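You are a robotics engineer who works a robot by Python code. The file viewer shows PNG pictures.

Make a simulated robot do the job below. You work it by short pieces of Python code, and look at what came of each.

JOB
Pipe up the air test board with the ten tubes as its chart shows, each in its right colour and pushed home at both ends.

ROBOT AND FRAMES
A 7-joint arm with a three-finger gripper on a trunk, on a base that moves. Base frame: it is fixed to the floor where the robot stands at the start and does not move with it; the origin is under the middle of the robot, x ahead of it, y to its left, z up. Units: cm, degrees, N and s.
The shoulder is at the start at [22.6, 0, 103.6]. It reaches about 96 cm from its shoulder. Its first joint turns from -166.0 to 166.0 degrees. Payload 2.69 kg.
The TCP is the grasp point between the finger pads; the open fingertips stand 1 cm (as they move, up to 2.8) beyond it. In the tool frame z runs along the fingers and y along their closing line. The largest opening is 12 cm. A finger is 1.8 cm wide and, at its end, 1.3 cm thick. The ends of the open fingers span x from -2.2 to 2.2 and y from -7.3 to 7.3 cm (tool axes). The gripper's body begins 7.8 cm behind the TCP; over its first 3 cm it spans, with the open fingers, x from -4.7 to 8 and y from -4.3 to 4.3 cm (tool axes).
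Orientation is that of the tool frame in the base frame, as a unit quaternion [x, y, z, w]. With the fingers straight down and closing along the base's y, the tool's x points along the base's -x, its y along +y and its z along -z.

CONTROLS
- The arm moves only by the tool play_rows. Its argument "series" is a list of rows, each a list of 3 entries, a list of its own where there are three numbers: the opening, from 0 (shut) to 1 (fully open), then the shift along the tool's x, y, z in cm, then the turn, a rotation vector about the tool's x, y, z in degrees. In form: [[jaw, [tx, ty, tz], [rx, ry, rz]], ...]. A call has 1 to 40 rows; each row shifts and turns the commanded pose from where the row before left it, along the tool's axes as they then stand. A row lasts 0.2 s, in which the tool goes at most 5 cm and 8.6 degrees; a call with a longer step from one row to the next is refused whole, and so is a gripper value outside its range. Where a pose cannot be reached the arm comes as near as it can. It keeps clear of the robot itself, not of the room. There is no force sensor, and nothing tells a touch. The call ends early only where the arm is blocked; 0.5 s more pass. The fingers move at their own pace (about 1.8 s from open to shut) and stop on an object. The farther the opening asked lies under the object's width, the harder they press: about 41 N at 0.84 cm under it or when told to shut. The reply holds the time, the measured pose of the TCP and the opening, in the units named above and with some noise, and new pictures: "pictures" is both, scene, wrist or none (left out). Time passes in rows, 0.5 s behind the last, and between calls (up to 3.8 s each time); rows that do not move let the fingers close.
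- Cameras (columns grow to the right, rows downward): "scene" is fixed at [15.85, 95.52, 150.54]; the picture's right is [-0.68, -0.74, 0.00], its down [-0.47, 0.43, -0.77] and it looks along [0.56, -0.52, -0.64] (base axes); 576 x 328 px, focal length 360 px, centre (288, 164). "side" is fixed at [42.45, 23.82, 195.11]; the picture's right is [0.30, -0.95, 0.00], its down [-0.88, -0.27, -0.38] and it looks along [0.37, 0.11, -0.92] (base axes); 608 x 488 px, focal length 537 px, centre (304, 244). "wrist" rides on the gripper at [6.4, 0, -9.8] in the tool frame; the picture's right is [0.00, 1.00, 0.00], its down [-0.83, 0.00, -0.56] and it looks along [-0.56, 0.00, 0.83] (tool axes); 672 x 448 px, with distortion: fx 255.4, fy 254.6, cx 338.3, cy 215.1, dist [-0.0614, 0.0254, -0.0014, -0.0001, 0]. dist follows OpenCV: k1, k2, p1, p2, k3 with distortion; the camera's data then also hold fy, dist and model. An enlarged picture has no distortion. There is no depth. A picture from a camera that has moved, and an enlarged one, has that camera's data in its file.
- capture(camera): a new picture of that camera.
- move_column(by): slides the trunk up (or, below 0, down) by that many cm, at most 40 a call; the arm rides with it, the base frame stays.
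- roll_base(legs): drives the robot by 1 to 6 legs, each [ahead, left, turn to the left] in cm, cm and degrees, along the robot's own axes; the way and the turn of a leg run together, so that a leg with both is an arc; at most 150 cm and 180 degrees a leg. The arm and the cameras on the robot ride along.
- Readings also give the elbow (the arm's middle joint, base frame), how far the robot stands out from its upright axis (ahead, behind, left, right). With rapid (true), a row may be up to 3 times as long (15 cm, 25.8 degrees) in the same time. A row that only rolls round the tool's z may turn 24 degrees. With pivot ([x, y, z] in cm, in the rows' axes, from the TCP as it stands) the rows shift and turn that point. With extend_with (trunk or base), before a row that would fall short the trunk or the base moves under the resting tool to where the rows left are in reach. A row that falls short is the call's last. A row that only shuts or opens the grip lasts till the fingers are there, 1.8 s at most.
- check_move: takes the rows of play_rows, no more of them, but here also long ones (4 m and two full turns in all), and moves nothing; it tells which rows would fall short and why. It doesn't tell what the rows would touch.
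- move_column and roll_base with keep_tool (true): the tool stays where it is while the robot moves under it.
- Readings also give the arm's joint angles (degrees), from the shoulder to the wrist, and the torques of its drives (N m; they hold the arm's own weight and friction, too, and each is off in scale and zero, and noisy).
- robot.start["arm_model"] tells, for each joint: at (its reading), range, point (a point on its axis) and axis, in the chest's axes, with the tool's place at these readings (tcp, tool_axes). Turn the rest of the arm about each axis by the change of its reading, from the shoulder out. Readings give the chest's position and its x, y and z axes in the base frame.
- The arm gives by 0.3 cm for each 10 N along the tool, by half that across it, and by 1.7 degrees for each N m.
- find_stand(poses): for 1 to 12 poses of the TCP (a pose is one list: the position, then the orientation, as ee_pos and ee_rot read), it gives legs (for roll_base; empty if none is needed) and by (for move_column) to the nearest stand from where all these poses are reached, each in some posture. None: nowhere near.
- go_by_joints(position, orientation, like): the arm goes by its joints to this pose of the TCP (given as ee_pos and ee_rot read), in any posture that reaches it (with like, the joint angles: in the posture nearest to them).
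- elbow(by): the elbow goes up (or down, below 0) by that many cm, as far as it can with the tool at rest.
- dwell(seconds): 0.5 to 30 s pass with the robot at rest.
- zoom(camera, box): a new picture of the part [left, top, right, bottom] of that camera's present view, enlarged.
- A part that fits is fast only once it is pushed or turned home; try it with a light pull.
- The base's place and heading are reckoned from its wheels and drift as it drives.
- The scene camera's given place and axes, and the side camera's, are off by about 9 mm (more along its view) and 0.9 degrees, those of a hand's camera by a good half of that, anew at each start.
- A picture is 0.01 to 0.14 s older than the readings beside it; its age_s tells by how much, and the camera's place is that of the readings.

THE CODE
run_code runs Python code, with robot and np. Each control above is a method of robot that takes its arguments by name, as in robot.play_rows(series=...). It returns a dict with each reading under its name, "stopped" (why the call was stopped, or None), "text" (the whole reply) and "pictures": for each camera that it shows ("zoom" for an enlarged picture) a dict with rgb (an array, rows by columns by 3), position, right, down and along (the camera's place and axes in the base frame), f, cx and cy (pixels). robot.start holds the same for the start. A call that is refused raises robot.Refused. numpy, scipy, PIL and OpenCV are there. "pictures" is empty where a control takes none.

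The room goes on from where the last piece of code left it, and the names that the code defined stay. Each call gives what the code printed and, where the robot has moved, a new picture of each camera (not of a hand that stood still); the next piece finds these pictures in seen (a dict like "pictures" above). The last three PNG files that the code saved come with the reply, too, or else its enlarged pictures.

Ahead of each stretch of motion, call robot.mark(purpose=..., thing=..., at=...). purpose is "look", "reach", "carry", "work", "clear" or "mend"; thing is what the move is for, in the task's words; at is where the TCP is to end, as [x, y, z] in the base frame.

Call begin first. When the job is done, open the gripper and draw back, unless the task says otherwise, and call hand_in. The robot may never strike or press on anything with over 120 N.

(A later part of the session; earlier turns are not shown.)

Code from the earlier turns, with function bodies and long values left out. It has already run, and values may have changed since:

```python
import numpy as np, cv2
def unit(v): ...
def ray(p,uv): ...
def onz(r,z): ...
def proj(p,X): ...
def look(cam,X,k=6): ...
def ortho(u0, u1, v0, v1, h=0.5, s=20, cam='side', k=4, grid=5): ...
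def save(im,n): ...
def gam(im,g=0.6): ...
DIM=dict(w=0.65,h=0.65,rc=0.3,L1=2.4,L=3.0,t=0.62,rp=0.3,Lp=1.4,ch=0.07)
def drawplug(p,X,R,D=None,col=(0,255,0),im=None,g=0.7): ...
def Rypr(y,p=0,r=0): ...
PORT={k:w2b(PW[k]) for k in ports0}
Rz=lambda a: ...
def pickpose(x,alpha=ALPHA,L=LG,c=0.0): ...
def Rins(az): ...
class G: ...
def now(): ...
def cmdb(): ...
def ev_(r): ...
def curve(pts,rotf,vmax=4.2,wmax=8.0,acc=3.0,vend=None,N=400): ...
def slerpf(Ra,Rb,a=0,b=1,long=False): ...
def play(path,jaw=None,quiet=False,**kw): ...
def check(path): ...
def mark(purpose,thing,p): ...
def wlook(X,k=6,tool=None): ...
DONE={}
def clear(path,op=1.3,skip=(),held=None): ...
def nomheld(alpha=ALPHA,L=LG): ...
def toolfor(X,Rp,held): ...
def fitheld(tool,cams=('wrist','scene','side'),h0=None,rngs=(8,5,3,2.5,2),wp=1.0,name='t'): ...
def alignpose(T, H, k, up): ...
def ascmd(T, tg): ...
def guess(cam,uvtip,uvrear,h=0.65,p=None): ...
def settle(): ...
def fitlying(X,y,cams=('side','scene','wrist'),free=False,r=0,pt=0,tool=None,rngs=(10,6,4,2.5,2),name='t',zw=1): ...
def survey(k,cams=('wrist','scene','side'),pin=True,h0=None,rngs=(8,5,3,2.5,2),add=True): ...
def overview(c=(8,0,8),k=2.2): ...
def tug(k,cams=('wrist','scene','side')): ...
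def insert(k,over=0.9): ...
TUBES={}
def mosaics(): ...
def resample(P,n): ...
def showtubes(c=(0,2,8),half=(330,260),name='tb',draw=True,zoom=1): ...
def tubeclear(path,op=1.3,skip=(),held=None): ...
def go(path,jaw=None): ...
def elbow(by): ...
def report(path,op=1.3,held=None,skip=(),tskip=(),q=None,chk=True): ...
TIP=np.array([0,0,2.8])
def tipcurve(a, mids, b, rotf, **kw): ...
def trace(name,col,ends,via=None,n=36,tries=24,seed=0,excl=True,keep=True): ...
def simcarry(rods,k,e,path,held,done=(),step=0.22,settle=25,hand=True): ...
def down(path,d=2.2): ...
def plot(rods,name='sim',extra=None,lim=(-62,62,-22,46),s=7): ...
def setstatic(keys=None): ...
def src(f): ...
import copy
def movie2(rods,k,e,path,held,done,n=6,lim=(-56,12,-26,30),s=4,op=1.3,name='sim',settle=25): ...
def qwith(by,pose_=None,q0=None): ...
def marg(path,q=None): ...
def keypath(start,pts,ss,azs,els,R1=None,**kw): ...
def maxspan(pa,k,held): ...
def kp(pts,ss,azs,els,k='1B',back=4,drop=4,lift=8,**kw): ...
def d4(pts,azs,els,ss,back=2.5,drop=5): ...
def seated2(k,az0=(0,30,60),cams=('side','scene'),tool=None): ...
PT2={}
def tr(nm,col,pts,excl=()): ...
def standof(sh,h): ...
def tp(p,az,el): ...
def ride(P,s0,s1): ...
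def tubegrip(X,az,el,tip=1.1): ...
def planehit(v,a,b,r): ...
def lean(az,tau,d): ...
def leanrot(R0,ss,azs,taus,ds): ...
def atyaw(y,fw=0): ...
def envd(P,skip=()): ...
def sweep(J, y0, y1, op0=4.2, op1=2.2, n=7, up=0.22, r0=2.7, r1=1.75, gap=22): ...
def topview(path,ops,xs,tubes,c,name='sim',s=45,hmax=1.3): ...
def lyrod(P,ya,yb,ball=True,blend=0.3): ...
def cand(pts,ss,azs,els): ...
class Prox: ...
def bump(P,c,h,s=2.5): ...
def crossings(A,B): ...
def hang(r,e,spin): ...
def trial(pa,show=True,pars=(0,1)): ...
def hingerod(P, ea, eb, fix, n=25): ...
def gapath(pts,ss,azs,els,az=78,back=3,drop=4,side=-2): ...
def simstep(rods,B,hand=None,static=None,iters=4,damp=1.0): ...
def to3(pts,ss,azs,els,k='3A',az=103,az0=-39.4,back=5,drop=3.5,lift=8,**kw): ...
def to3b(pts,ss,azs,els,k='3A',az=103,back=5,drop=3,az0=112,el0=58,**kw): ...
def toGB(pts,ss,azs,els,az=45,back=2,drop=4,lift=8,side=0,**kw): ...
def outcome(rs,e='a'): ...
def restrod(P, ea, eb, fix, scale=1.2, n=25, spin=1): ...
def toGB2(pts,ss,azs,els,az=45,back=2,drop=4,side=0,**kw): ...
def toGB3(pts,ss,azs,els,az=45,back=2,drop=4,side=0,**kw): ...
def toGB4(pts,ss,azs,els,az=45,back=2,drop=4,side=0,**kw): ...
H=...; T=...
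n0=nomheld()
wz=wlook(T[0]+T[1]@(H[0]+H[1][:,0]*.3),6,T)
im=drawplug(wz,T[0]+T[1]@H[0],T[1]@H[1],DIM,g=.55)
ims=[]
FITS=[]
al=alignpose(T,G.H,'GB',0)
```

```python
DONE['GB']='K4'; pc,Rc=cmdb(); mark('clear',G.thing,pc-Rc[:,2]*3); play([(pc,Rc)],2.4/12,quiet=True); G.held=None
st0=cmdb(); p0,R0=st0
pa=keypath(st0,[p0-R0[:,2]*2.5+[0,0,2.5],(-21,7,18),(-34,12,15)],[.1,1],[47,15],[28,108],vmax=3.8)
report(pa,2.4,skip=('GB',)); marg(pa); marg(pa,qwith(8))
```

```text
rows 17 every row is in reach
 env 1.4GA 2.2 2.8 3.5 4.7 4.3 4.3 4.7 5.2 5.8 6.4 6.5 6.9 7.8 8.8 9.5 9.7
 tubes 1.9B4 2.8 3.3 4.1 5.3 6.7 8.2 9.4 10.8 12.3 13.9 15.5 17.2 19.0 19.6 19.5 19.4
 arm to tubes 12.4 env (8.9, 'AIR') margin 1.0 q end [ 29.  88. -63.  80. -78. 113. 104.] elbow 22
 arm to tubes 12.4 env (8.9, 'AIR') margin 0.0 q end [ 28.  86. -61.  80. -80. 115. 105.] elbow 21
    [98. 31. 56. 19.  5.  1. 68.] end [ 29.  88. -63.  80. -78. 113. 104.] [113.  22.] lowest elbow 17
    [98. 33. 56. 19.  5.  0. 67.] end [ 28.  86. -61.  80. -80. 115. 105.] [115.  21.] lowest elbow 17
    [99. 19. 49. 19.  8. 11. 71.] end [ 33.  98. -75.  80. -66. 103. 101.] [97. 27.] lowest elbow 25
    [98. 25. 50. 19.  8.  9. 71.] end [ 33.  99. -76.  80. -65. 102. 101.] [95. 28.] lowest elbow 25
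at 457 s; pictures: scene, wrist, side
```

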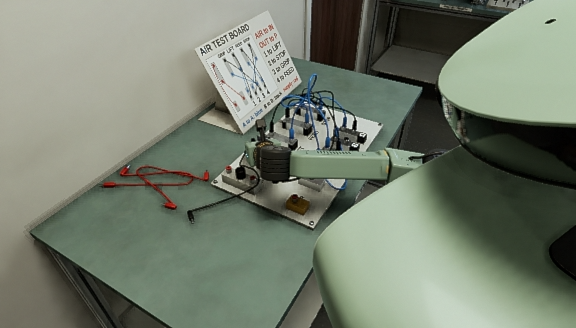

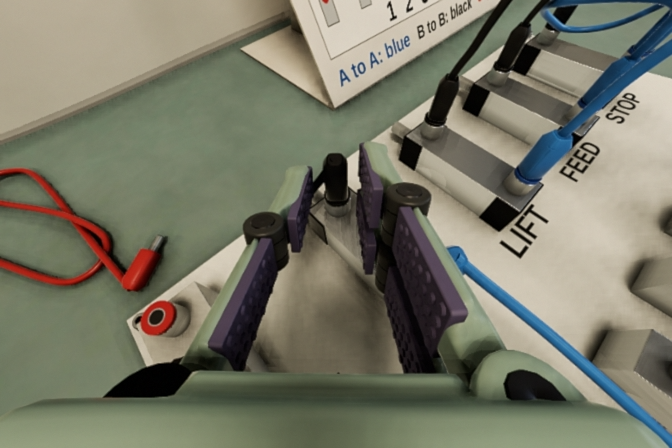

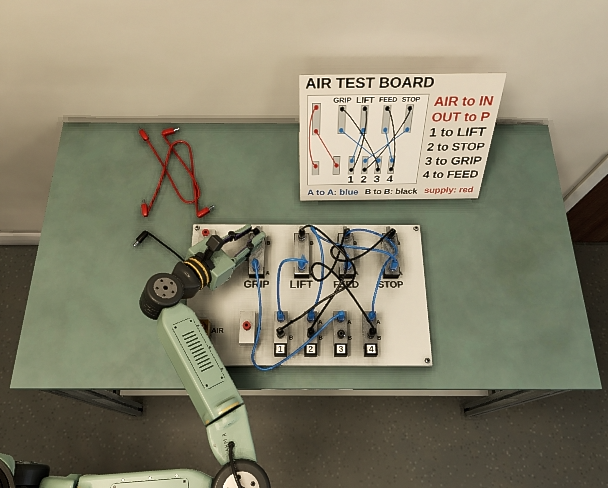

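```python
elbow(10); st0=cmdb(); p0,R0=st0
pa=keypath(st0,[p0-R0[:,2]*2.5+[0,0,2.5],(-21,8,18),(-33,12,16),(-35.5,12.5,10)],[.08,.95],[47,0],[28,118],vmax=3.8)
report(pa,2.7,skip=('GB',)); marg(pa)
if 'every row' in check(pa):
    mark('reach',G.thing,pa[-1][0]); go(pa,np.interp(np.arange(len(pa)+1),[0,6,7],[2.4,2.4,3.2])/12)
    T=settle(); save(ortho(-52,-4,-14,26,s=20,cam='scene'),'o1'); wv=wlook(np.array([-37,12,.6]),2.5,T); save(gam(wv['rgb']),'w')
```

```text
t 458.3 tcp [-13.03   9.38   8.41] err [ 0.11 -0.02  0.06] [-0.11  0.01  0.1 ] open 2.39 q [  65.   99. -100.  126. -156.   70.   98.] tau [ 0.27 13.34  8.18  0.12 -1.42  0.39 -0.27] stop None
swivel, elbow h [77. 27.]
rows 19 every row is in reach
 env 1.2GA 2.0GA 2.4 3.1 4.4 4.9 4.9 5.4 5.8 6.3 6.8 6.7 6.8 7.3 8.2 9.2 8.2 7.0 6.5
 tubes 1.8B4 2.6 3.0 3.7 5.0 6.6 8.1 9.4 10.7 12.2 13.8 15.4 17.1 18.6 17.6 16.6 15.7 15.5 15.5
 arm to tubes 10.5 env (9.6, 'AIR') margin 9.0 q end [ 37.  91. -78.  85. -64.  92. 113.] elbow 23
 arm to tubes 11.0 env (9.6, 'AIR') margin 9.0 q end [ 39.  99. -86.  85. -55.  85. 109.] elbow 28
    [99. 16. 48. 19.  9. 14. 59.] end [ 37.  91. -78.  85. -64.  92. 113.] [98. 23.] lowest elbow 23
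    [99. 22. 48. 19.  9. 10. 63.] end [ 39.  99. -86.  85. -55.  85. 109.] [87. 28.] lowest elbow 27
t 462.4 tcp [-35.26  12.54  10.26] err [0.24 0.04 0.26] [-0.07  0.12  0.12] open 3.18 q [ 38.  92. -79.  84. -62.  91. 112.] tau [ 0.63 17.41  8.37  0.95  1.11 -0.25 -0.07] stop None
swivel, elbow h [97. 24.]
at 462 s; pictures: scene, wrist, side, o1.png, w.png
```

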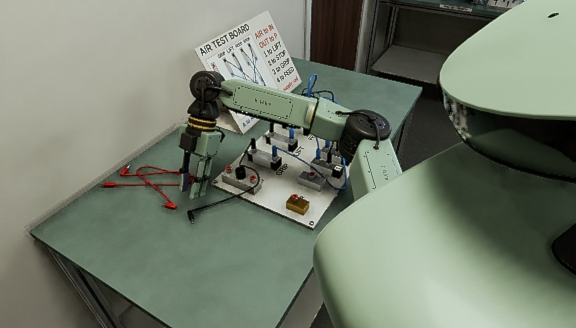

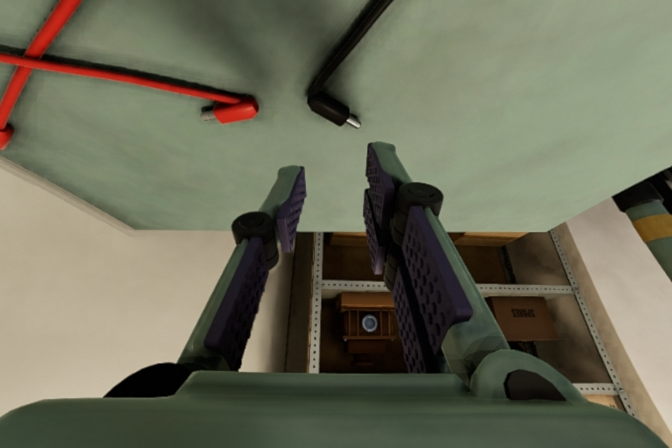

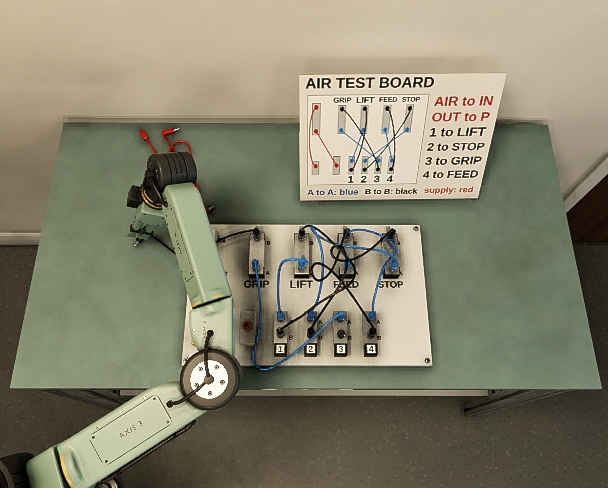

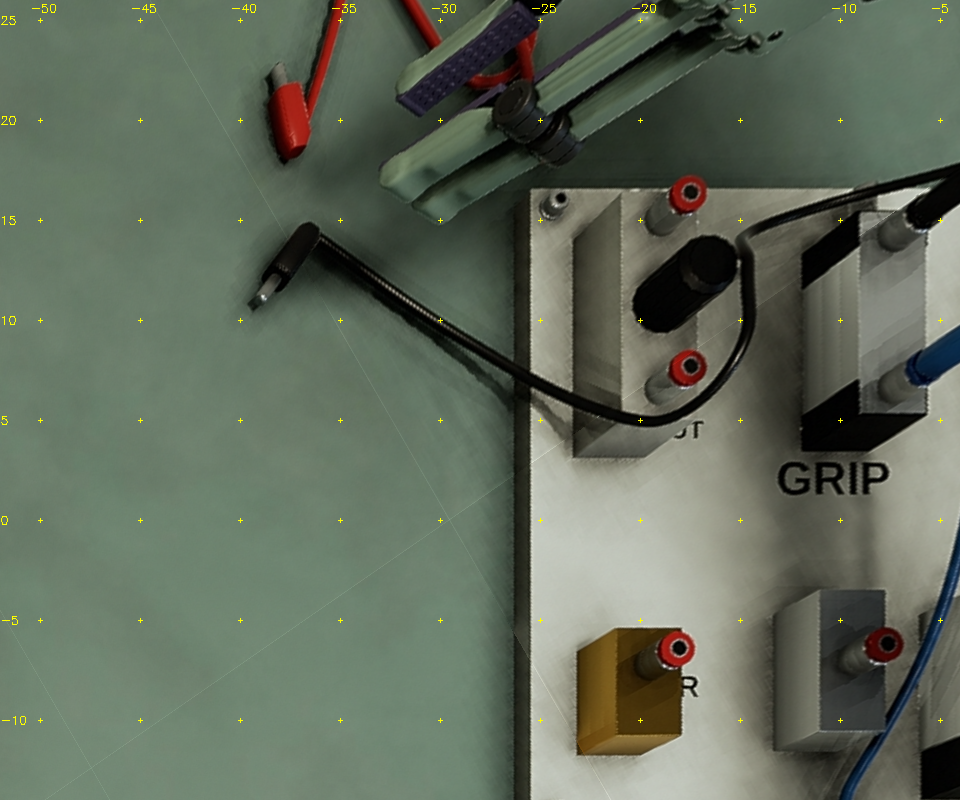

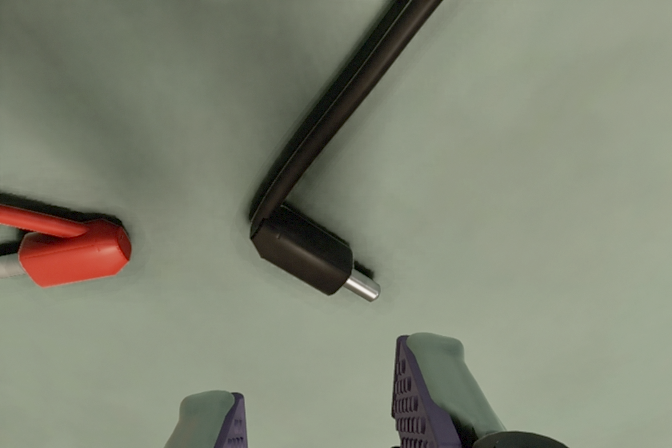

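```python
X,y=guess('wrist',(378,294),(258,232),p=wv); xk=fitlying(X,y,tool=T,cams=('wrist','scene'))
J=xk[:3]-Rypr(xk[3])[:,0]*3; y0=xk[3]%360; td=onz(ray(wv,(380,60)),.75)-J; print(J,y0,np.degrees(np.arctan2(td[1],td[0])))
sw,ops=sweep(J,y0,167,r0=3.0,gap=15,n=7,up=0.25,op1=2.1)
topview([sw[i] for i in (0,2,4,5,6)],ops[[0,2,4,5,6]],[atyaw(y) for y in (y0,y0-15,y0-35,y0-50,167)],[np.array([J,J+unit(td)*6])],J+[-.5,-.8,0],hmax=1.0)
sc=[ascmd(G.T,P) for P in sw]; st0=cmdb()
pd=curve([st0[0],sc[0][0]+[0,0,3],sc[0][0]+[0,0,1],sc[0][0]],slerpf(st0[1],sc[0][1],0,.6),vmax=1.5,acc=2)
print(check(pd+sc)); marg(pd+sc); print(clear([sw[0],sw[-1]],4.2,skip=('table',)))
```

```text
length 4.28
plug [ -38.35   11.94    0.65 -126.44    0.05    0.02] hand off [-0.01  0.11 -0.07] sd [0.01 0.01 0.   0.11 0.09 0.1 ] rms 0.37
[-36.57  14.35   0.65] 233.5618960099078 -38.523469245144774
every row is in reach
    [123.  32.  63.  55.  94.  25.  46.] end [ 38.  88. -84.  89. -70.  79. 125.] [96. 21.] lowest elbow 21
    [123.  32.  60.  55.  97.  25.  47.] end [ 38.  91. -87.  89. -67.  77. 124.] [92. 22.] lowest elbow 22
[(1.53, 'knob'), (3.24, 'knob')]
at 462 s; pictures: scene, wrist, side, t.png, sim.png
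```

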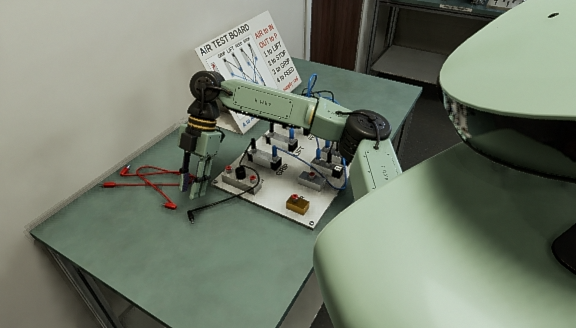

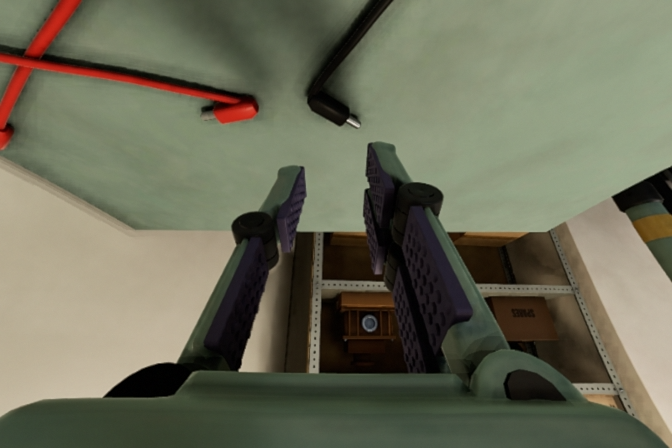

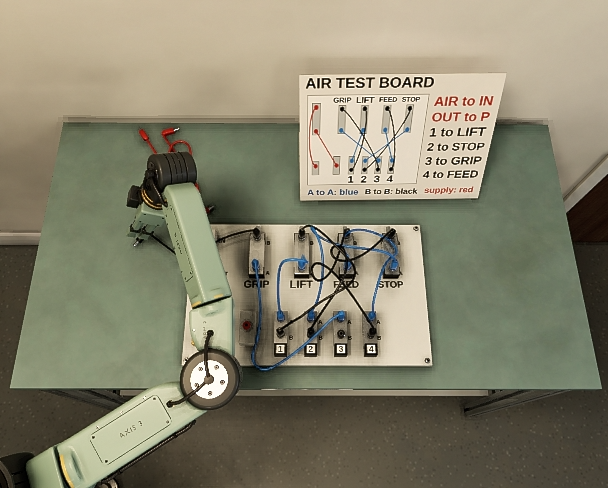

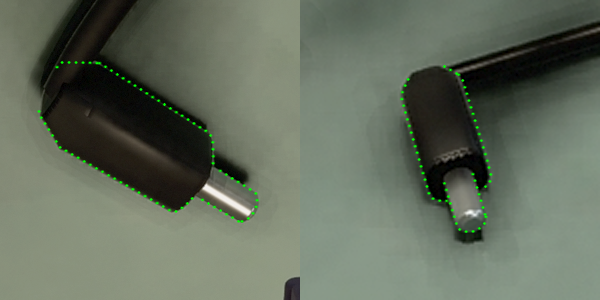

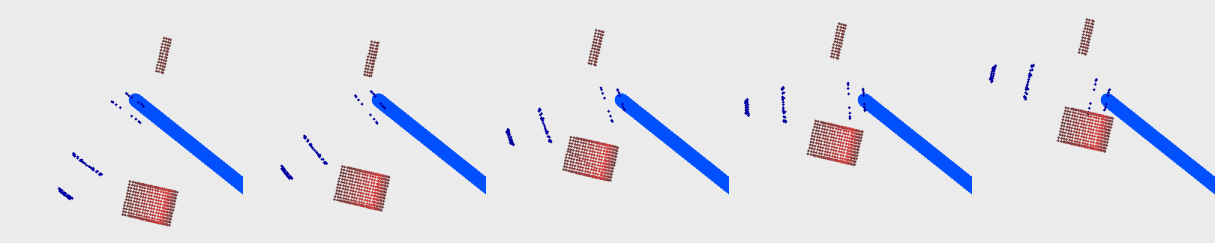

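```python
print(min(clear(pd,4.2,skip=('table',))))
mark('reach',G.thing,sw[-1][0])
play(pd+sc[1:]+[sc[-1]],np.r_[[4.2]*len(pd),ops[1:],ops[-1]]/12)
T=settle(); w=wlook(J+Rypr(170)[:,0]*1.5,3.5,T); save(gam(w['rgb']),'w'); G.w=w; save(gam(look('scene',J)['rgb']),'a')
```

```text
(1.67, 'knob')
t 465.4 tcp [-37.17  14.87   3.81] err [ 0.22 -0.03  0.16] [-0.27  0.13 -0.25] open 2.11 q [ 38.  89. -85.  89. -69.  79. 125.] tau [ 0.51 16.45  8.16  1.18  0.8  -0.35 -0.21] stop None
at 466 s; pictures: scene, wrist, side, w.png, a.png
```

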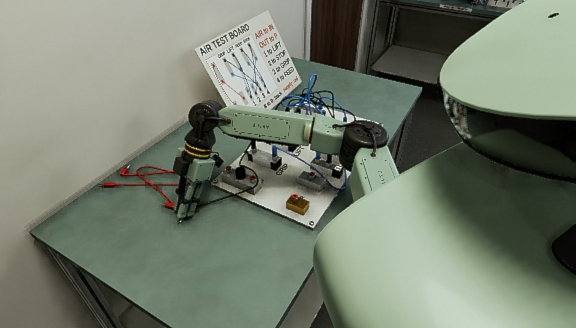

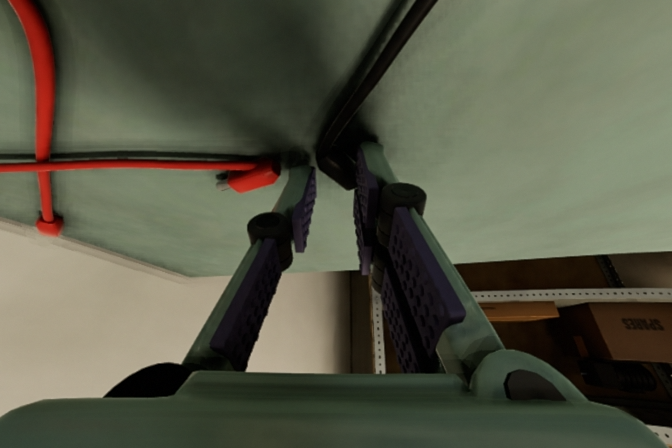

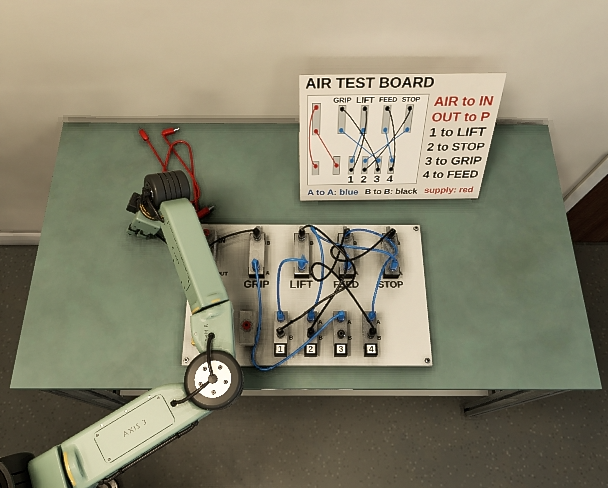

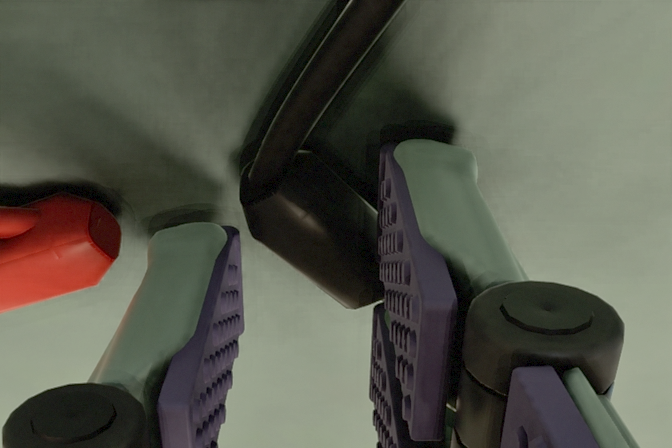

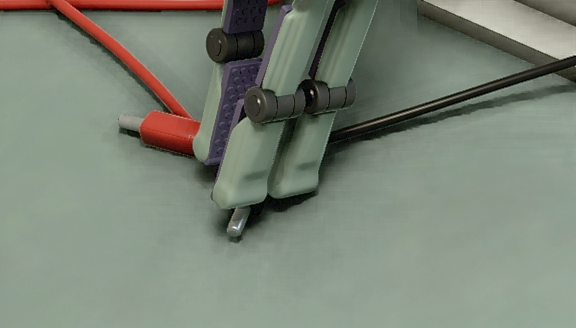

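```python
Jn=onz(ray(G.w,(258,190)),0.65); zs=look('scene',Jn); tipn=onz(ray(zs,proj(zs,onz(ray(look('scene',J),(234,231)),.65)[None])[0]),.65); print(Jn,tipn); y=np.degrees(np.arctan2(*(tipn-Jn)[1::-1])); print(y,np.linalg.norm(tipn-Jn))
xk=fitlying(Jn+Rypr(y)[:,0]*3,y,cams=('wrist','scene'),tool=T,rngs=(12,8,5,3,2))
Jn=xk[:3]-Rypr(xk[3])[:,0]*3; td=onz(ray(G.w,(340,50)),.7)-Jn; print('joint',Jn,'yaw',xk[3]%360,'tube',np.degrees(np.arctan2(td[1],td[0])))
```

```text
[-36.96  15.55   0.65] [-40.54  13.73   0.65]
-153.13433526131422 4.0207575763591334
plug [ -39.6    14.2     0.65 -155.46    0.01    0.  ] hand off [-0.13 -0.03  0.06] sd [0.02 0.01 0.   0.33 0.1  0.1 ] rms 0.49
joint [-36.87  15.45   0.65] yaw 204.53932087067847 tube -36.107652358733446
at 466 s; pictures: t.png
```

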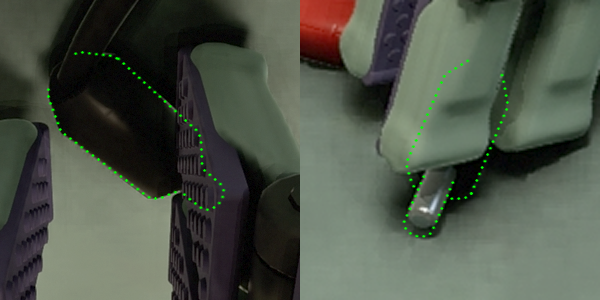

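```python
xg=np.r_[xk[:3],202,0,0]; xg[:3]=xk[:3]-Rypr(xk[3])[:,0]*1.5+Rypr(202)[:,0]*1.5
hp,hR=pickpose(xg,L=1.68,c=-0.05); tg=ascmd(G.T,(hp,hR)); st0=cmdb()
pd=tipcurve(st0,[(st0[0]+st0[1]@TIP+tg[0]+tg[1]@TIP)/2+[0,0,.15]],tg,slerpf(st0[1],tg[1],0,.9),vmax=0.8,acc=1.5,wmax=7)
idx=np.linspace(0,len(pd)-1,5).round().astype(int); off=G.T[0]-st0[0]
topview([(pd[i][0]+off,pd[i][1]) for i in idx],[2.1]*5,[xk]*5,[np.array([Jn,Jn+unit(td)*6])],Jn+[-1,-.5,0],hmax=1.3); print(len(pd),check(pd))
```

```text
7 every row is in reach
at 466 s; pictures: scene, wrist, side, sim.png
```

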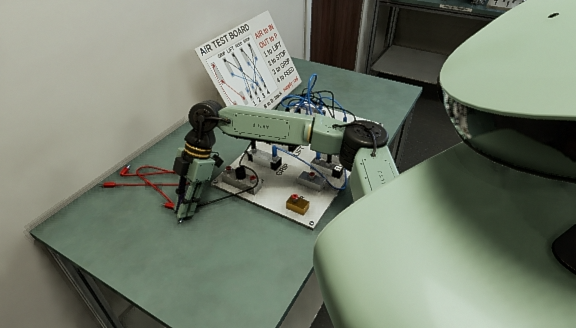

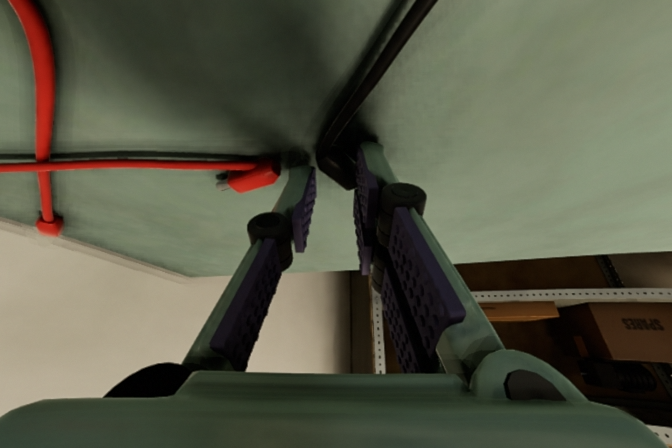

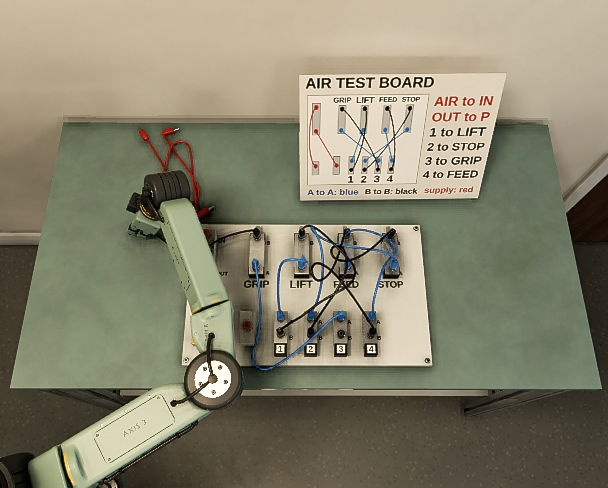

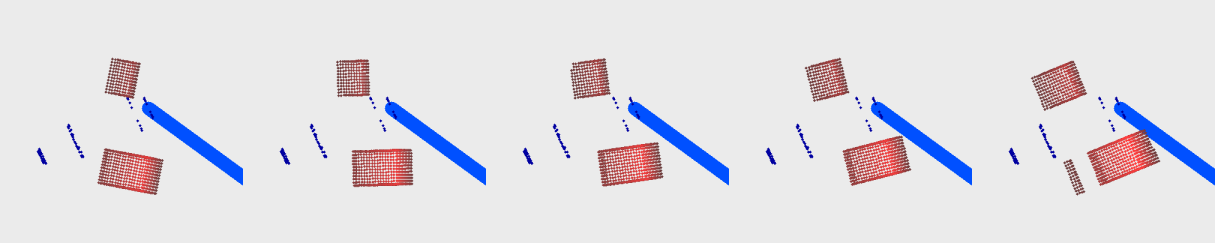

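```python
mark('reach',G.thing,hp); play(pd)
T=settle(); x2=fitlying(xk[:3],xk[3],cams=('wrist',),tool=T,rngs=(12,8,5,3,2)); f_=T[1].T@(x2[:3]-T[0]); d_=T[1].T@Rypr(*x2[3:])[:,0]; print('in tool',f_,d_,'nominal',nomheld(L=1.68)[0])
if abs(d_[1])<0.1 and abs(f_[0]-nomheld(L=1.68)[0][0])<0.22:
    play([pd[-1]],0.55/12); G.held=nomheld(L=1.68); tp_,tR=now(); c=tp_+tR@(G.held[0]-G.held[1][:,0]*.8); save(gam(wlook(c,5)['rgb']),'g')
```

```text
t 467.3 tcp [-37.4   15.26   3.65] err [0.25 0.05 0.28] [-0.42  0.46  0.03] open 2.04 q [ 26.  89. -84.  71. -65.  97.  88.] tau [ 1.21 18.53  6.87  1.35  0.61  0.5  -0.12] stop None
plug [ -39.24   14.33    0.65 -155.69   -0.05   -0.01] hand off [-0.    0.   -0.01] sd [0.06 0.05 0.   0.13 0.1  0.1 ] rms 0.35
in tool [-0.49  0.19  3.5 ] [-0.88  0.04  0.47] nominal [-0.6   0.    3.56]
t 468.0 tcp [-37.47  15.24   3.58] err [0.18 0.02 0.21] [-0.07 -0.19 -0.05] open 1.35 q [ 26.  89. -84.  71. -65.  97.  88.] tau [-0.62 18.28  7.15  1.07  0.75  0.4  -0.22] stop None
at 468 s; pictures: scene, wrist, side, t.png, g.png
```

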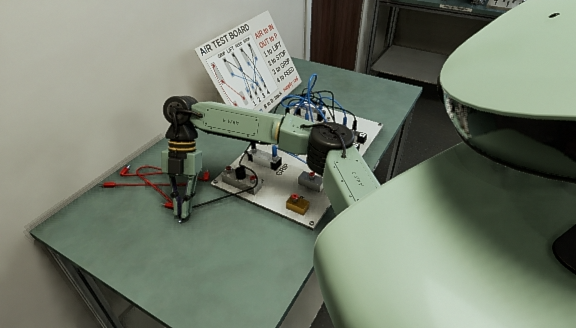

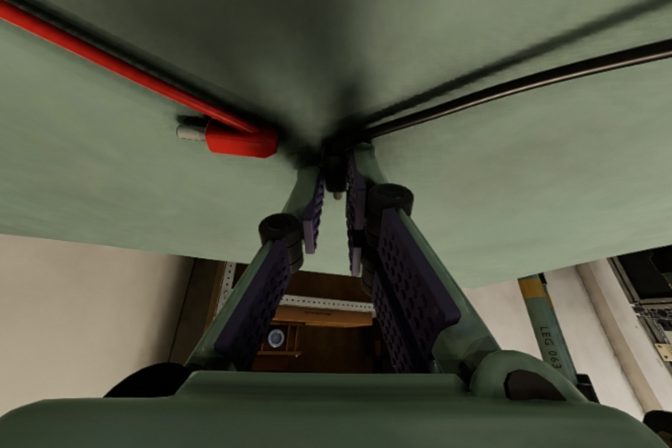

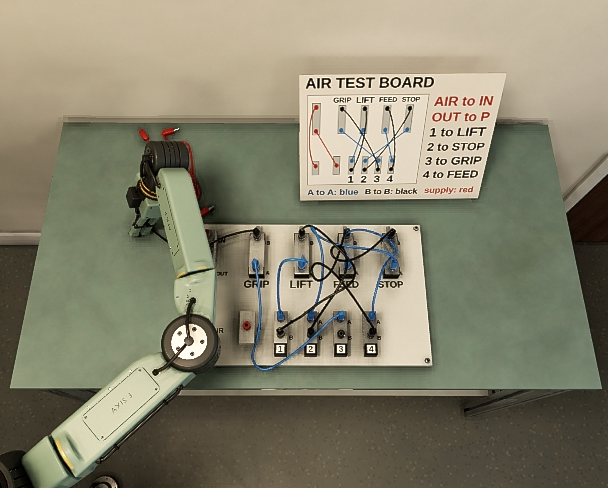

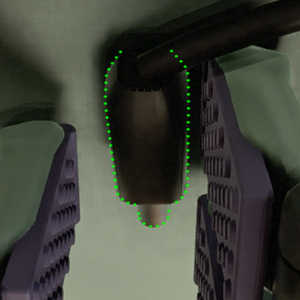

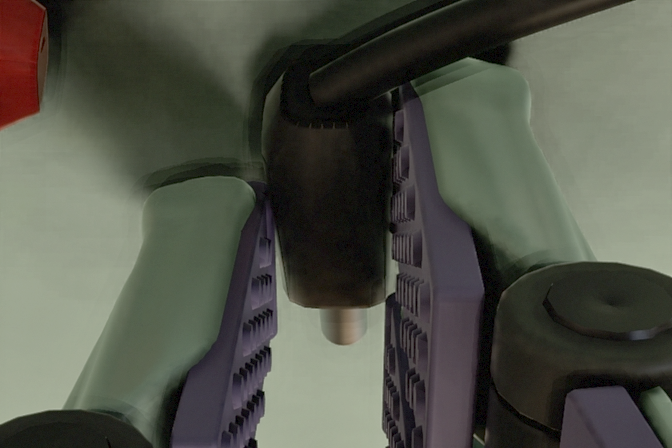

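```python
st0=cmdb(); p0,R0=st0; G.held=(np.array([-0.47,0.03,3.48]),nomheld()[1]); X=p0+R0@G.held[0]; Rp=R0@G.held[1]; Ja=X-Rp[:,0]*3; Jg=PORT['GB']+[0,0,3]
G.M=mosaics()
P0=resample(np.array([Ja,(-31,10.5,1.8),(-26,5,3.5),(-23.3,2.5,4.6),(-20.5,2.6,4.6),(-19.6,6,3.6),(-18.5,10,3.6),(-15,11.7,6.5),Jg]),36); print(np.linalg.norm(np.diff(P0,axis=0),axis=1).sum())
P=trace('K4','K',((Ja,unit(P0[1]-P0[0])),(Jg,unit(P0[-2]-P0[-1]))),via=list(P0[4:-4:3])); showtubes(c=(-22,6,4),zoom=1); PT2['K4']=TUBES.pop('K4'); setstatic(); print(np.round(resample(P,12),1).tolist())
RK=[restrod(P,(X,Rp),(PORT['GB'],Rins(47)),'ab',scale=sc_,spin=s_,n=20) for sc_ in (1.0,1.2) for s_ in (1,0)]
def to3B(pts,ss,azs,els,az=100,back=5,drop=2,first=(0,-2,7),**kw):
    gp,gR=toolfor(PORT['3B']+[0,0,2.3],Rins(az),G.held); a=Rz(az)[:,0]
    return keypath(st0,[p0+first,*pts,gp-a*back+[0,0,drop],gp+[0,0,1],gp],ss,[22]+azs+[az],[118]+els+[28],R1=gR,**kw)
PA={'a':to3B([(-35,-2,20),(-18,-14,26),(2,-19,22),(9,-20,14)],[.05,.3,.62,.92],[30,105],[90,58]),
    'b':to3B([(-33,0,24),(-17,-12,33),(2,-17,27),(9,-20,15)],[.05,.3,.62,.92],[30,105],[80,56])}
ims=[]
for k,pa in PA.items():
    print(k); report(pa,1.35,held=G.held,skip=('3B',),chk=False); marg(pa); row=[]
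    for r in RK:
        rs=[copy.deepcopy(r)]; simcarry(rs,0,'a',[st0]+down(pa),G.held,DONE,settle=30); N=rs[0].nodes(); D=resample(N,200); print('  leaves',unit(N[2]-N[1]).round(2),'P',np.linalg.norm(D[:,:2]-PORT['P'][:2],axis=1).min().round(1),'err',np.linalg.norm(N[0]-PORT['3B']).round(2))
        row.append(plot(rs+list(TUBES.values()),None,lim=(-26,14,-22,18),s=7)[:,:280].copy())
    ims.append(np.hstack(row))
save(np.vstack(ims),'sim')
```

```text
38.8442300762997
K4 cost [6.19] top [-11.02  11.42   8.66]
[[-36.8, 15.6, 0.5], [-33.6, 13.2, 0.7], [-30.8, 10.5, 1.4], [-29.5, 7.3, 3.4], [-28.9, 4.0, 5.6], [-26.7, 1.3, 7.2], [-23.0, 2.1, 7.2], [-20.5, 4.5, 5.4], [-19.5, 8.3, 5.1], [-17.6, 11.6, 4.8], [-14.1, 11.9, 6.2], [-11.0, 11.4, 8.7]]
model off by 6.9
model off by 6.6
model off by 6.8
model off by 5.8
a
rows 34 
 env 0.4table 2.1 4.4 6.6 8.5 10.2 11.1 11.9 12.9 13.9 13.8 13.5 13.3 13.3 13.4 13.7 14.0 14.4 14.9 15.5 14.7 13.6 12.4 11.6 11.1 10.8 9.8 9.1 8.8 7.3 4.7 3.6 2.1 1.93A
 tubes 19.7 19.6 19.3 19.1 19.3 19.8 20.6 21.1 20.1 19.1 18.4 18.0 17.7 17.1 16.1 15.2 14.3 13.4 12.5 11.6 10.7 9.8 9.1 8.4 7.7 7.5 7.7 8.3 9.2 7.7 5.2 3.3 2.8 2.9
 arm to tubes 12.2 env (11.7, 'knob') margin 7.0 q end [ 82.  55. -42.  84. -84.  88. -51.] elbow 3
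 arm to tubes 12.1 env (11.7, 'knob') margin 0.0 q end [ 88.  61. -53.  84. -76.  81. -52.] elbow 6
    [78. 18. 63. 24. 80.  7. 73.] end [ 82.  55. -42.  84. -84.  88. -51.] [147.   3.] lowest elbow 3
    [74. 27. 63. 24. 85.  0. 69.] end [ 88.  61. -53.  84. -76.  81. -52.] [136.   6.] lowest elbow 6
  leaves [-0.8  -0.48 -0.36] P 0.8 err 0.09
  leaves [-0.98 -0.15  0.16] P 0.8 err 0.08
  leaves [-0.97 -0.09  0.24] P 1.0 err 0.08
  leaves [-0.99 -0.12  0.1 ] P 1.0 err 0.08
b
rows 36 
 env 0.4table 2.0 4.4 6.4 8.3 10.2 10.7 11.4 12.6 14.0 15.3 16.7 17.6 17.9 18.3 18.7 19.2 19.8 20.2 20.8 20.1 19.3 18.5 17.5 16.5 15.6 14.4 12.9 11.4 10.3 9.4 7.6 4.8 3.6 2.1 1.93A
 tubes 19.7 19.7 19.4 19.5 20.0 20.8 21.8 21.1 20.6 20.5 20.5 19.9 18.5 17.3 16.2 15.3 14.4 13.5 12.6 11.8 10.9 10.0 9.1 8.2 8.1 8.8 9.7 9.4 8.9 8.8 9.1 7.5 5.1 3.3 2.8 2.9
 arm to tubes 12.2 env (11.7, 'knob') margin 6.0 q end [ 81.  54. -40.  84. -86.  90. -51.] elbow 3
 arm to tubes 12.1 env (11.7, 'knob') margin 0.0 q end [ 89.  61. -54.  84. -75.  81. -52.] elbow 6
    [79. 13. 63. 30. 78.  6. 72.] end [ 81.  54. -40.  84. -86.  90. -51.] [148.   3.] lowest elbow 3
    [74. 21. 63. 30. 84.  0. 68.] end [ 89.  61. -54.  84. -75.  81. -52.] [135.   6.] lowest elbow 6
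  leaves [-0.98 -0.13  0.16] P 1.8 err 0.08
  leaves [-0.91 -0.14  0.39] P 1.1 err 0.08
  leaves [-0.96 -0.09  0.28] P 2.5 err 0.08
  leaves [-0.99 -0.11  0.1 ] P 1.8 err 0.08
at 468 s; pictures: tb.png, sim.png
```

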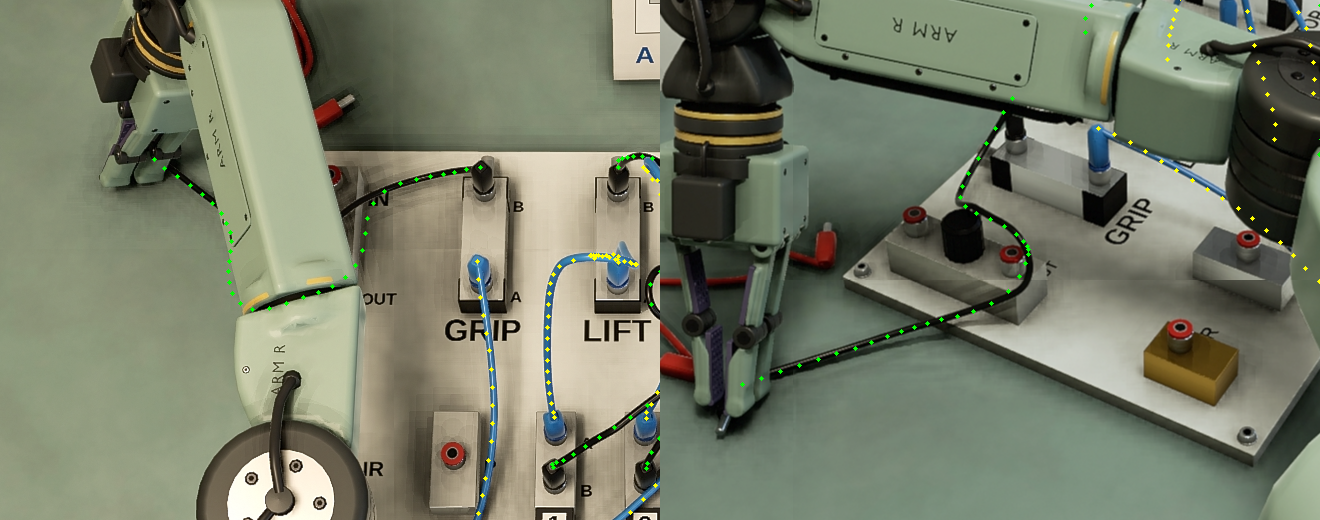

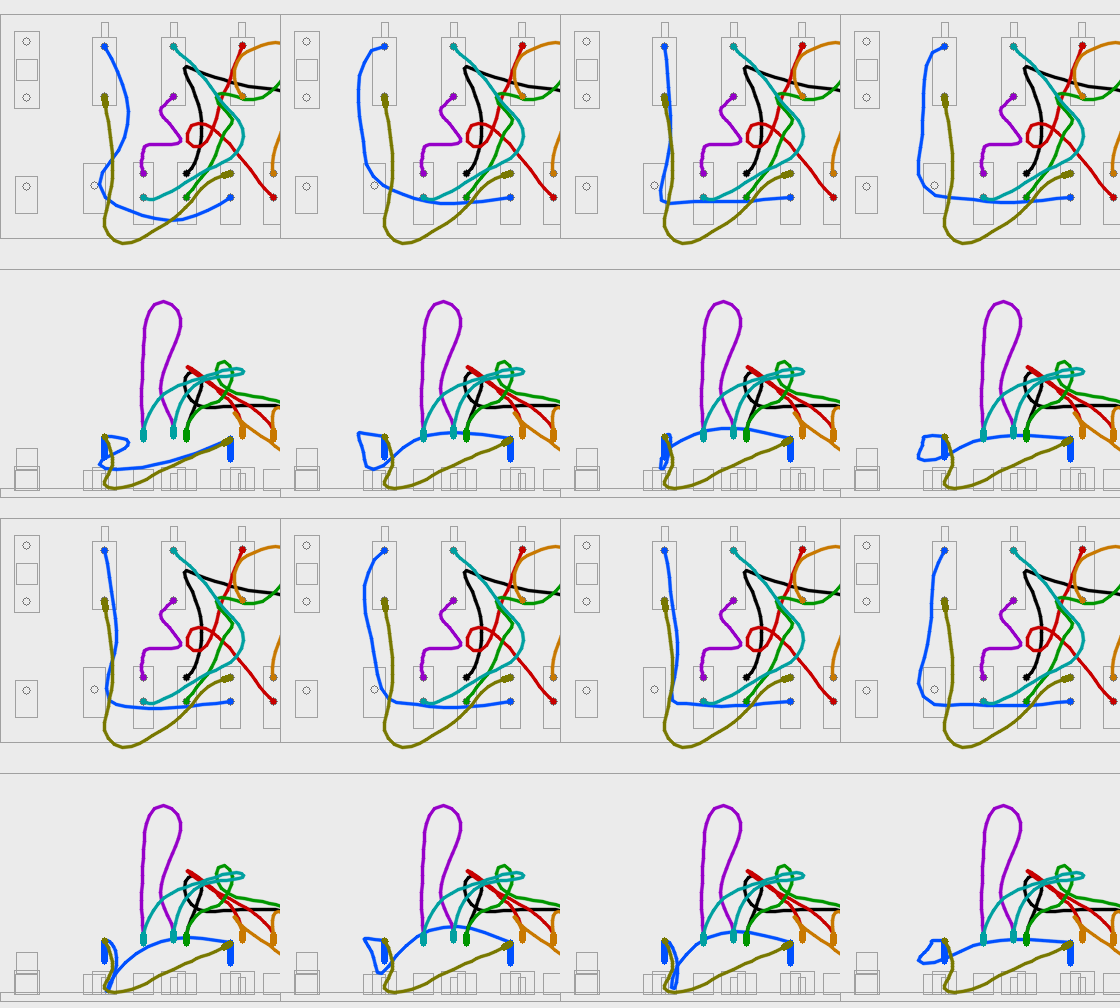

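```python
for els in ([118,75,52],[118,68,52]):
    pa=keypath(st0,[p0+[0,-2,7],(-33,-1,24),(-17,-12,33),(1,-16,29)],[.05,.42,1],[22,32,108],els,vmax=3.6)
    print(len(pa),min(tubeclear(pa,1.35))); marg(pa); marg(pa,qwith(6))
rs=[copy.deepcopy(RK[0])]; a_=movie2(rs,0,'a',[st0]+pa,G.held,DONE,n=6,lim=(-42,12,-24,20),s=4,name=None)
rs=[copy.deepcopy(RK[3])]; b_=movie2(rs,0,'a',[st0]+pa,G.held,DONE,n=6,lim=(-42,12,-24,20),s=4,name=None); save(np.vstack([a_,b_]),'sim')
```

```text
28 (8.0, 'B1')
    [80. 12. 63. 26. 81.  7. 72.] end [ 80.  86. -42.  81. -74. 108. -35.] [132.  22.] lowest elbow 21
    [88. 21. 63. 26. 74.  0. 68.] end [ 75.  82. -34.  81. -81. 115. -34.] [142.  20.] lowest elbow 18
    [64.  1. 47. 26. 95. 20. 78.] end [ 89.  98. -59.  81. -58.  95. -42.] [110.  28.] lowest elbow 28
    [73. 18. 47. 26. 82.  4. 71.] end [ 86.  93. -52.  81. -65. 100. -39.] [119.  26.] lowest elbow 25
28 (8.0, 'B1')
    [79. 11. 63. 23. 81.  7. 69.] end [ 80.  87. -42.  81. -74. 108. -36.] [132.  22.] lowest elbow 22
    [89. 21. 63. 23. 73.  0. 67.] end [ 75.  82. -34.  81. -81. 115. -34.] [142.  20.] lowest elbow 18
    [62.  1. 47. 23. 91. 22. 73.] end [ 90.  99. -61.  81. -56.  93. -42.] [107.  29.] lowest elbow 28
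    [73. 17. 47. 23. 79.  4. 68.] end [ 86.  92. -52.  81. -65. 100. -38.] [119.  26.] lowest elbow 25
at 468 s; pictures: sim.png
```

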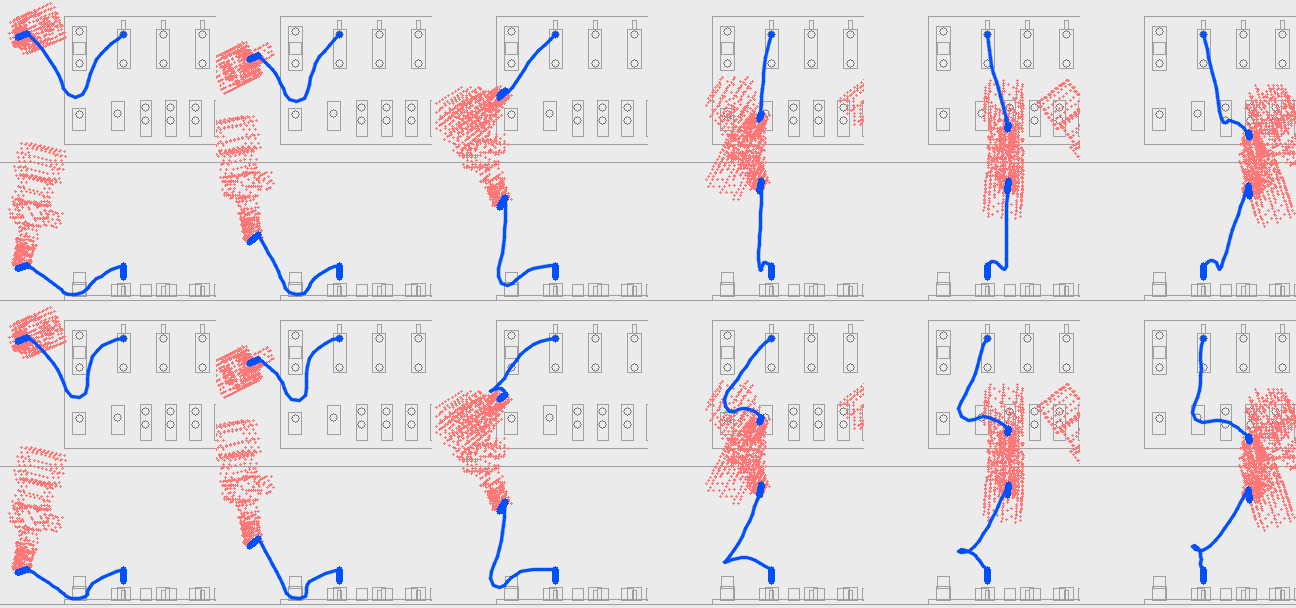

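```python
pa=keypath(st0,[p0+[0,-2,7],(-33,-1,24),(-17,-12,33),(1,-16,29)],[.05,.42,1],[22,32,108],[118,70,46],vmax=3.6)
marg(pa); c_=check(pa); print(c_)
if 'every row' in c_:
    mark('carry',G.thing,pa[-1][0]); go(pa)
    overview(c=(-6,-3,14),k=2.6)
```

```text
[77. 11. 63. 22. 78. 10. 70.] end [ 81.  83. -41.  82. -72. 105. -36.] [135.  20.] lowest elbow 19
    [87. 21. 63. 22. 70.  0. 68.] end [ 74.  79. -30.  82. -81. 113. -34.] [147.  18.] lowest elbow 16
every row is in reach
t 474.1 tcp [  1.27 -15.95  29.03] err [0.27 0.05 0.03] [-0.11  0.22 -0.09] open 1.35 q [ 84.  86. -45.  82. -68. 102. -37.] tau [ 0.12 17.94  6.89  2.37  1.04 -1.04 -0.13] stop None
swivel, elbow h [129.  22.]
at 474 s; pictures: scene, wrist, side, v1.png, v2.png
```

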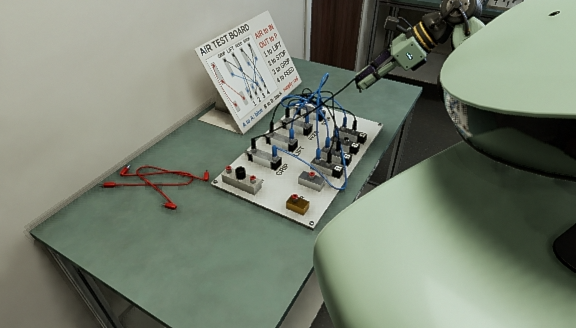

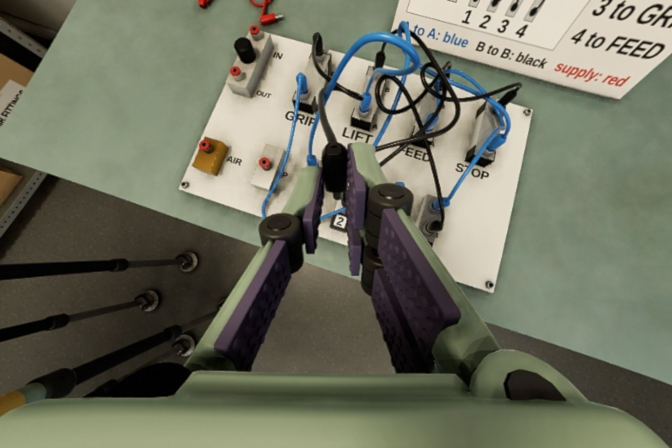

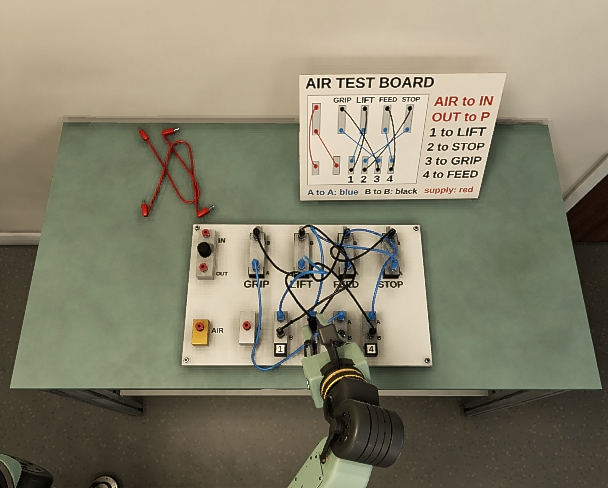

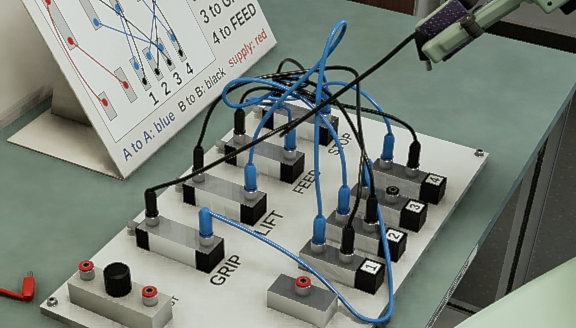

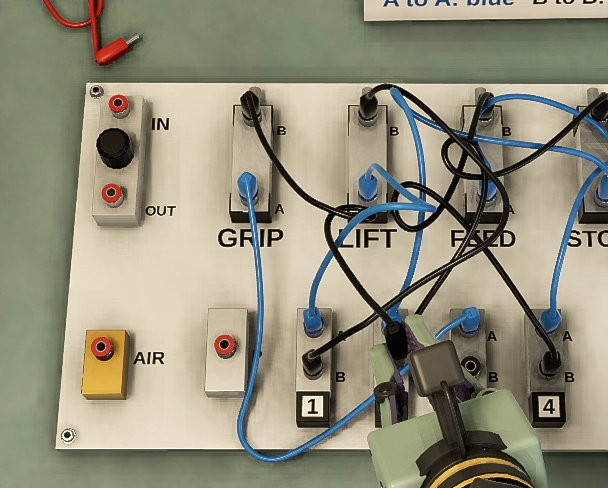

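```python
c=np.array([-4,-1,17.]); zi=look('side',c); zs=look('scene',c,5); T=settle(); wv=wlook(c,3,T)
save(gam(zi['rgb']),'a'); save(cv2.resize(gam(zs['rgb']),None,fx=1.5,fy=1.5,interpolation=cv2.INTER_CUBIC),'b'); save(gam(wv['rgb']),'w')
```

```text
pnp [-0.08 -0.03  0.03  0.08  0.02  0.07] res 0.0034171792976446093
at 474 s; pictures: a.png, b.png, w.png
```

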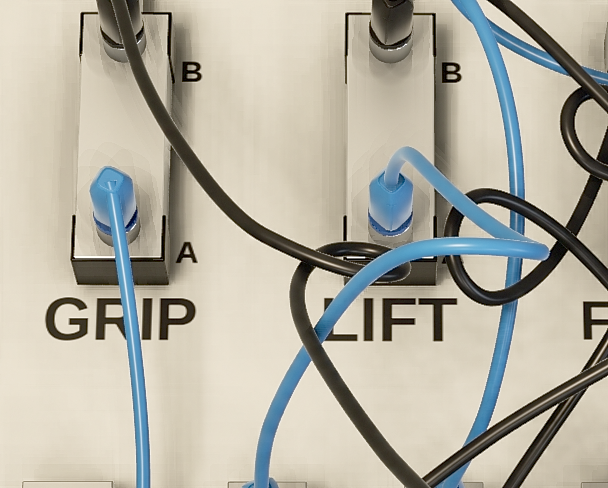

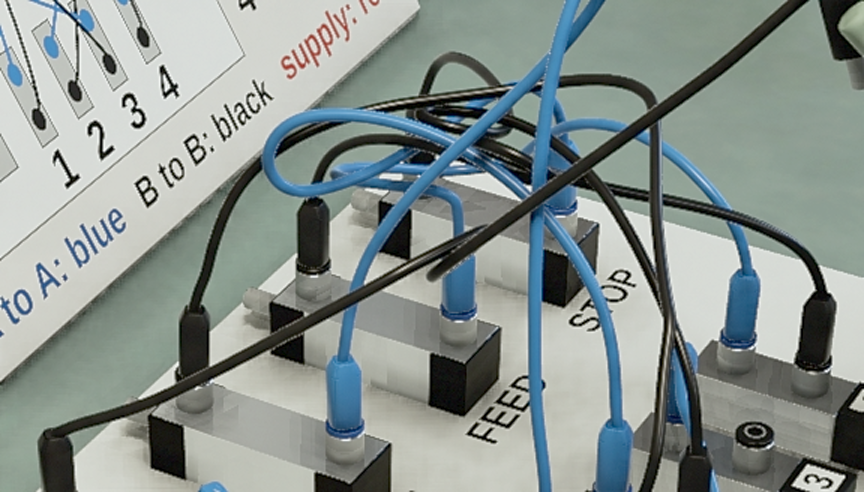

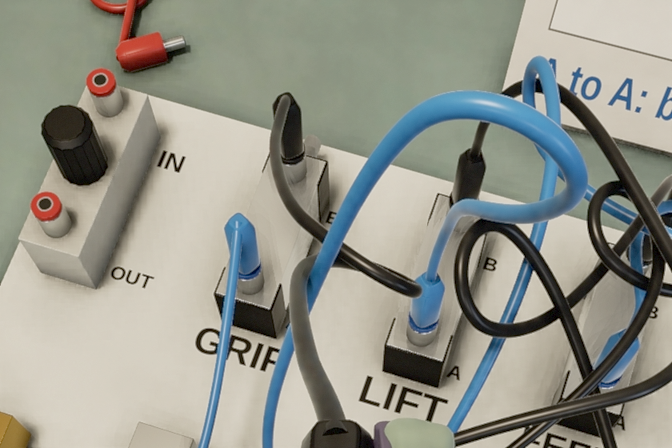

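```python
st0=cmdb(); p0,R0=st0
gp,gR=toolfor(PORT['3B']+[0,0,2.3],Rins(102),G.held)
pa=keypath(st0,[(5,-15.5,24),gp+[0.5,-2,6],gp+[0,0,1.5],gp],[0,.8],[108,102],[46,28],R1=gR,vmax=2.4)
report(pa,1.35,held=G.held,skip=('3B',)); marg(pa); print(maxspan(pa,'GB',G.held))
mark('carry',G.thing,pa[-1][0]); go(pa)
T,H=survey('3B'); overview(c=(-2,-3,12),k=3)
```

```text
rows 13 every row is in reach
 env 16.4 15.6 14.2 12.7 11.2 9.7 8.3 6.5 4.7 3.1 2.2 1.93A 1.93A
 tubes 9.7 9.8 9.8 8.6 7.5 6.5 5.7 5.4 4.2 3.1 2.5 2.8 2.9
 arm to tubes 21.2 env (19.0, 'table') margin 14.0 q end [ 86.  60. -51.  81. -77.  84. -54.] elbow 6
 arm to tubes 21.2 env (19.3, 'table') margin 14.0 q end [ 94.  74. -73.  81. -57.  70. -61.] elbow 13
    [ 78.  39.  96.  65.  87.  14. 118.] end [ 86.  60. -51.  81. -77.  84. -54.] [138.   6.] lowest elbow 6
    [ 70.  38.  74.  65.  96.  14. 111.] end [ 94.  74. -73.  81. -57.  70. -61.] [114.  13.] lowest elbow 13
33.68375560838247
t 477.0 tcp [  7.7  -13.13   9.71] err [ 0.24 -0.15  0.1 ] [-0.33  0.37 -0.16] open 1.35 q [ 86.  60. -50.  80. -77.  85. -54.] tau [ 0.39 17.79  6.02  5.45  1.54 -0.89 -0.15] stop None
swivel, elbow h [138.   6.]
['OUT', 'P']
pnp [-0.11 -0.04  0.04  0.04 -0.09 -0.01] res 0.005276374846338019
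held [ 0.07 -0.    0.05  0.87 -1.86  2.71] sd [0.01 0.   0.01 0.56 0.18 0.09] rms 0.47
face [ 0.36 -0.13  2.21] tip [ 0.43 -0.17  0.83] dir [ 0.05 -0.03 -1.  ] true-cmd [ 0.37 -0.06 -0.01]
at 477 s; pictures: scene, wrist, side, t.png, v1.png, v2.png
```

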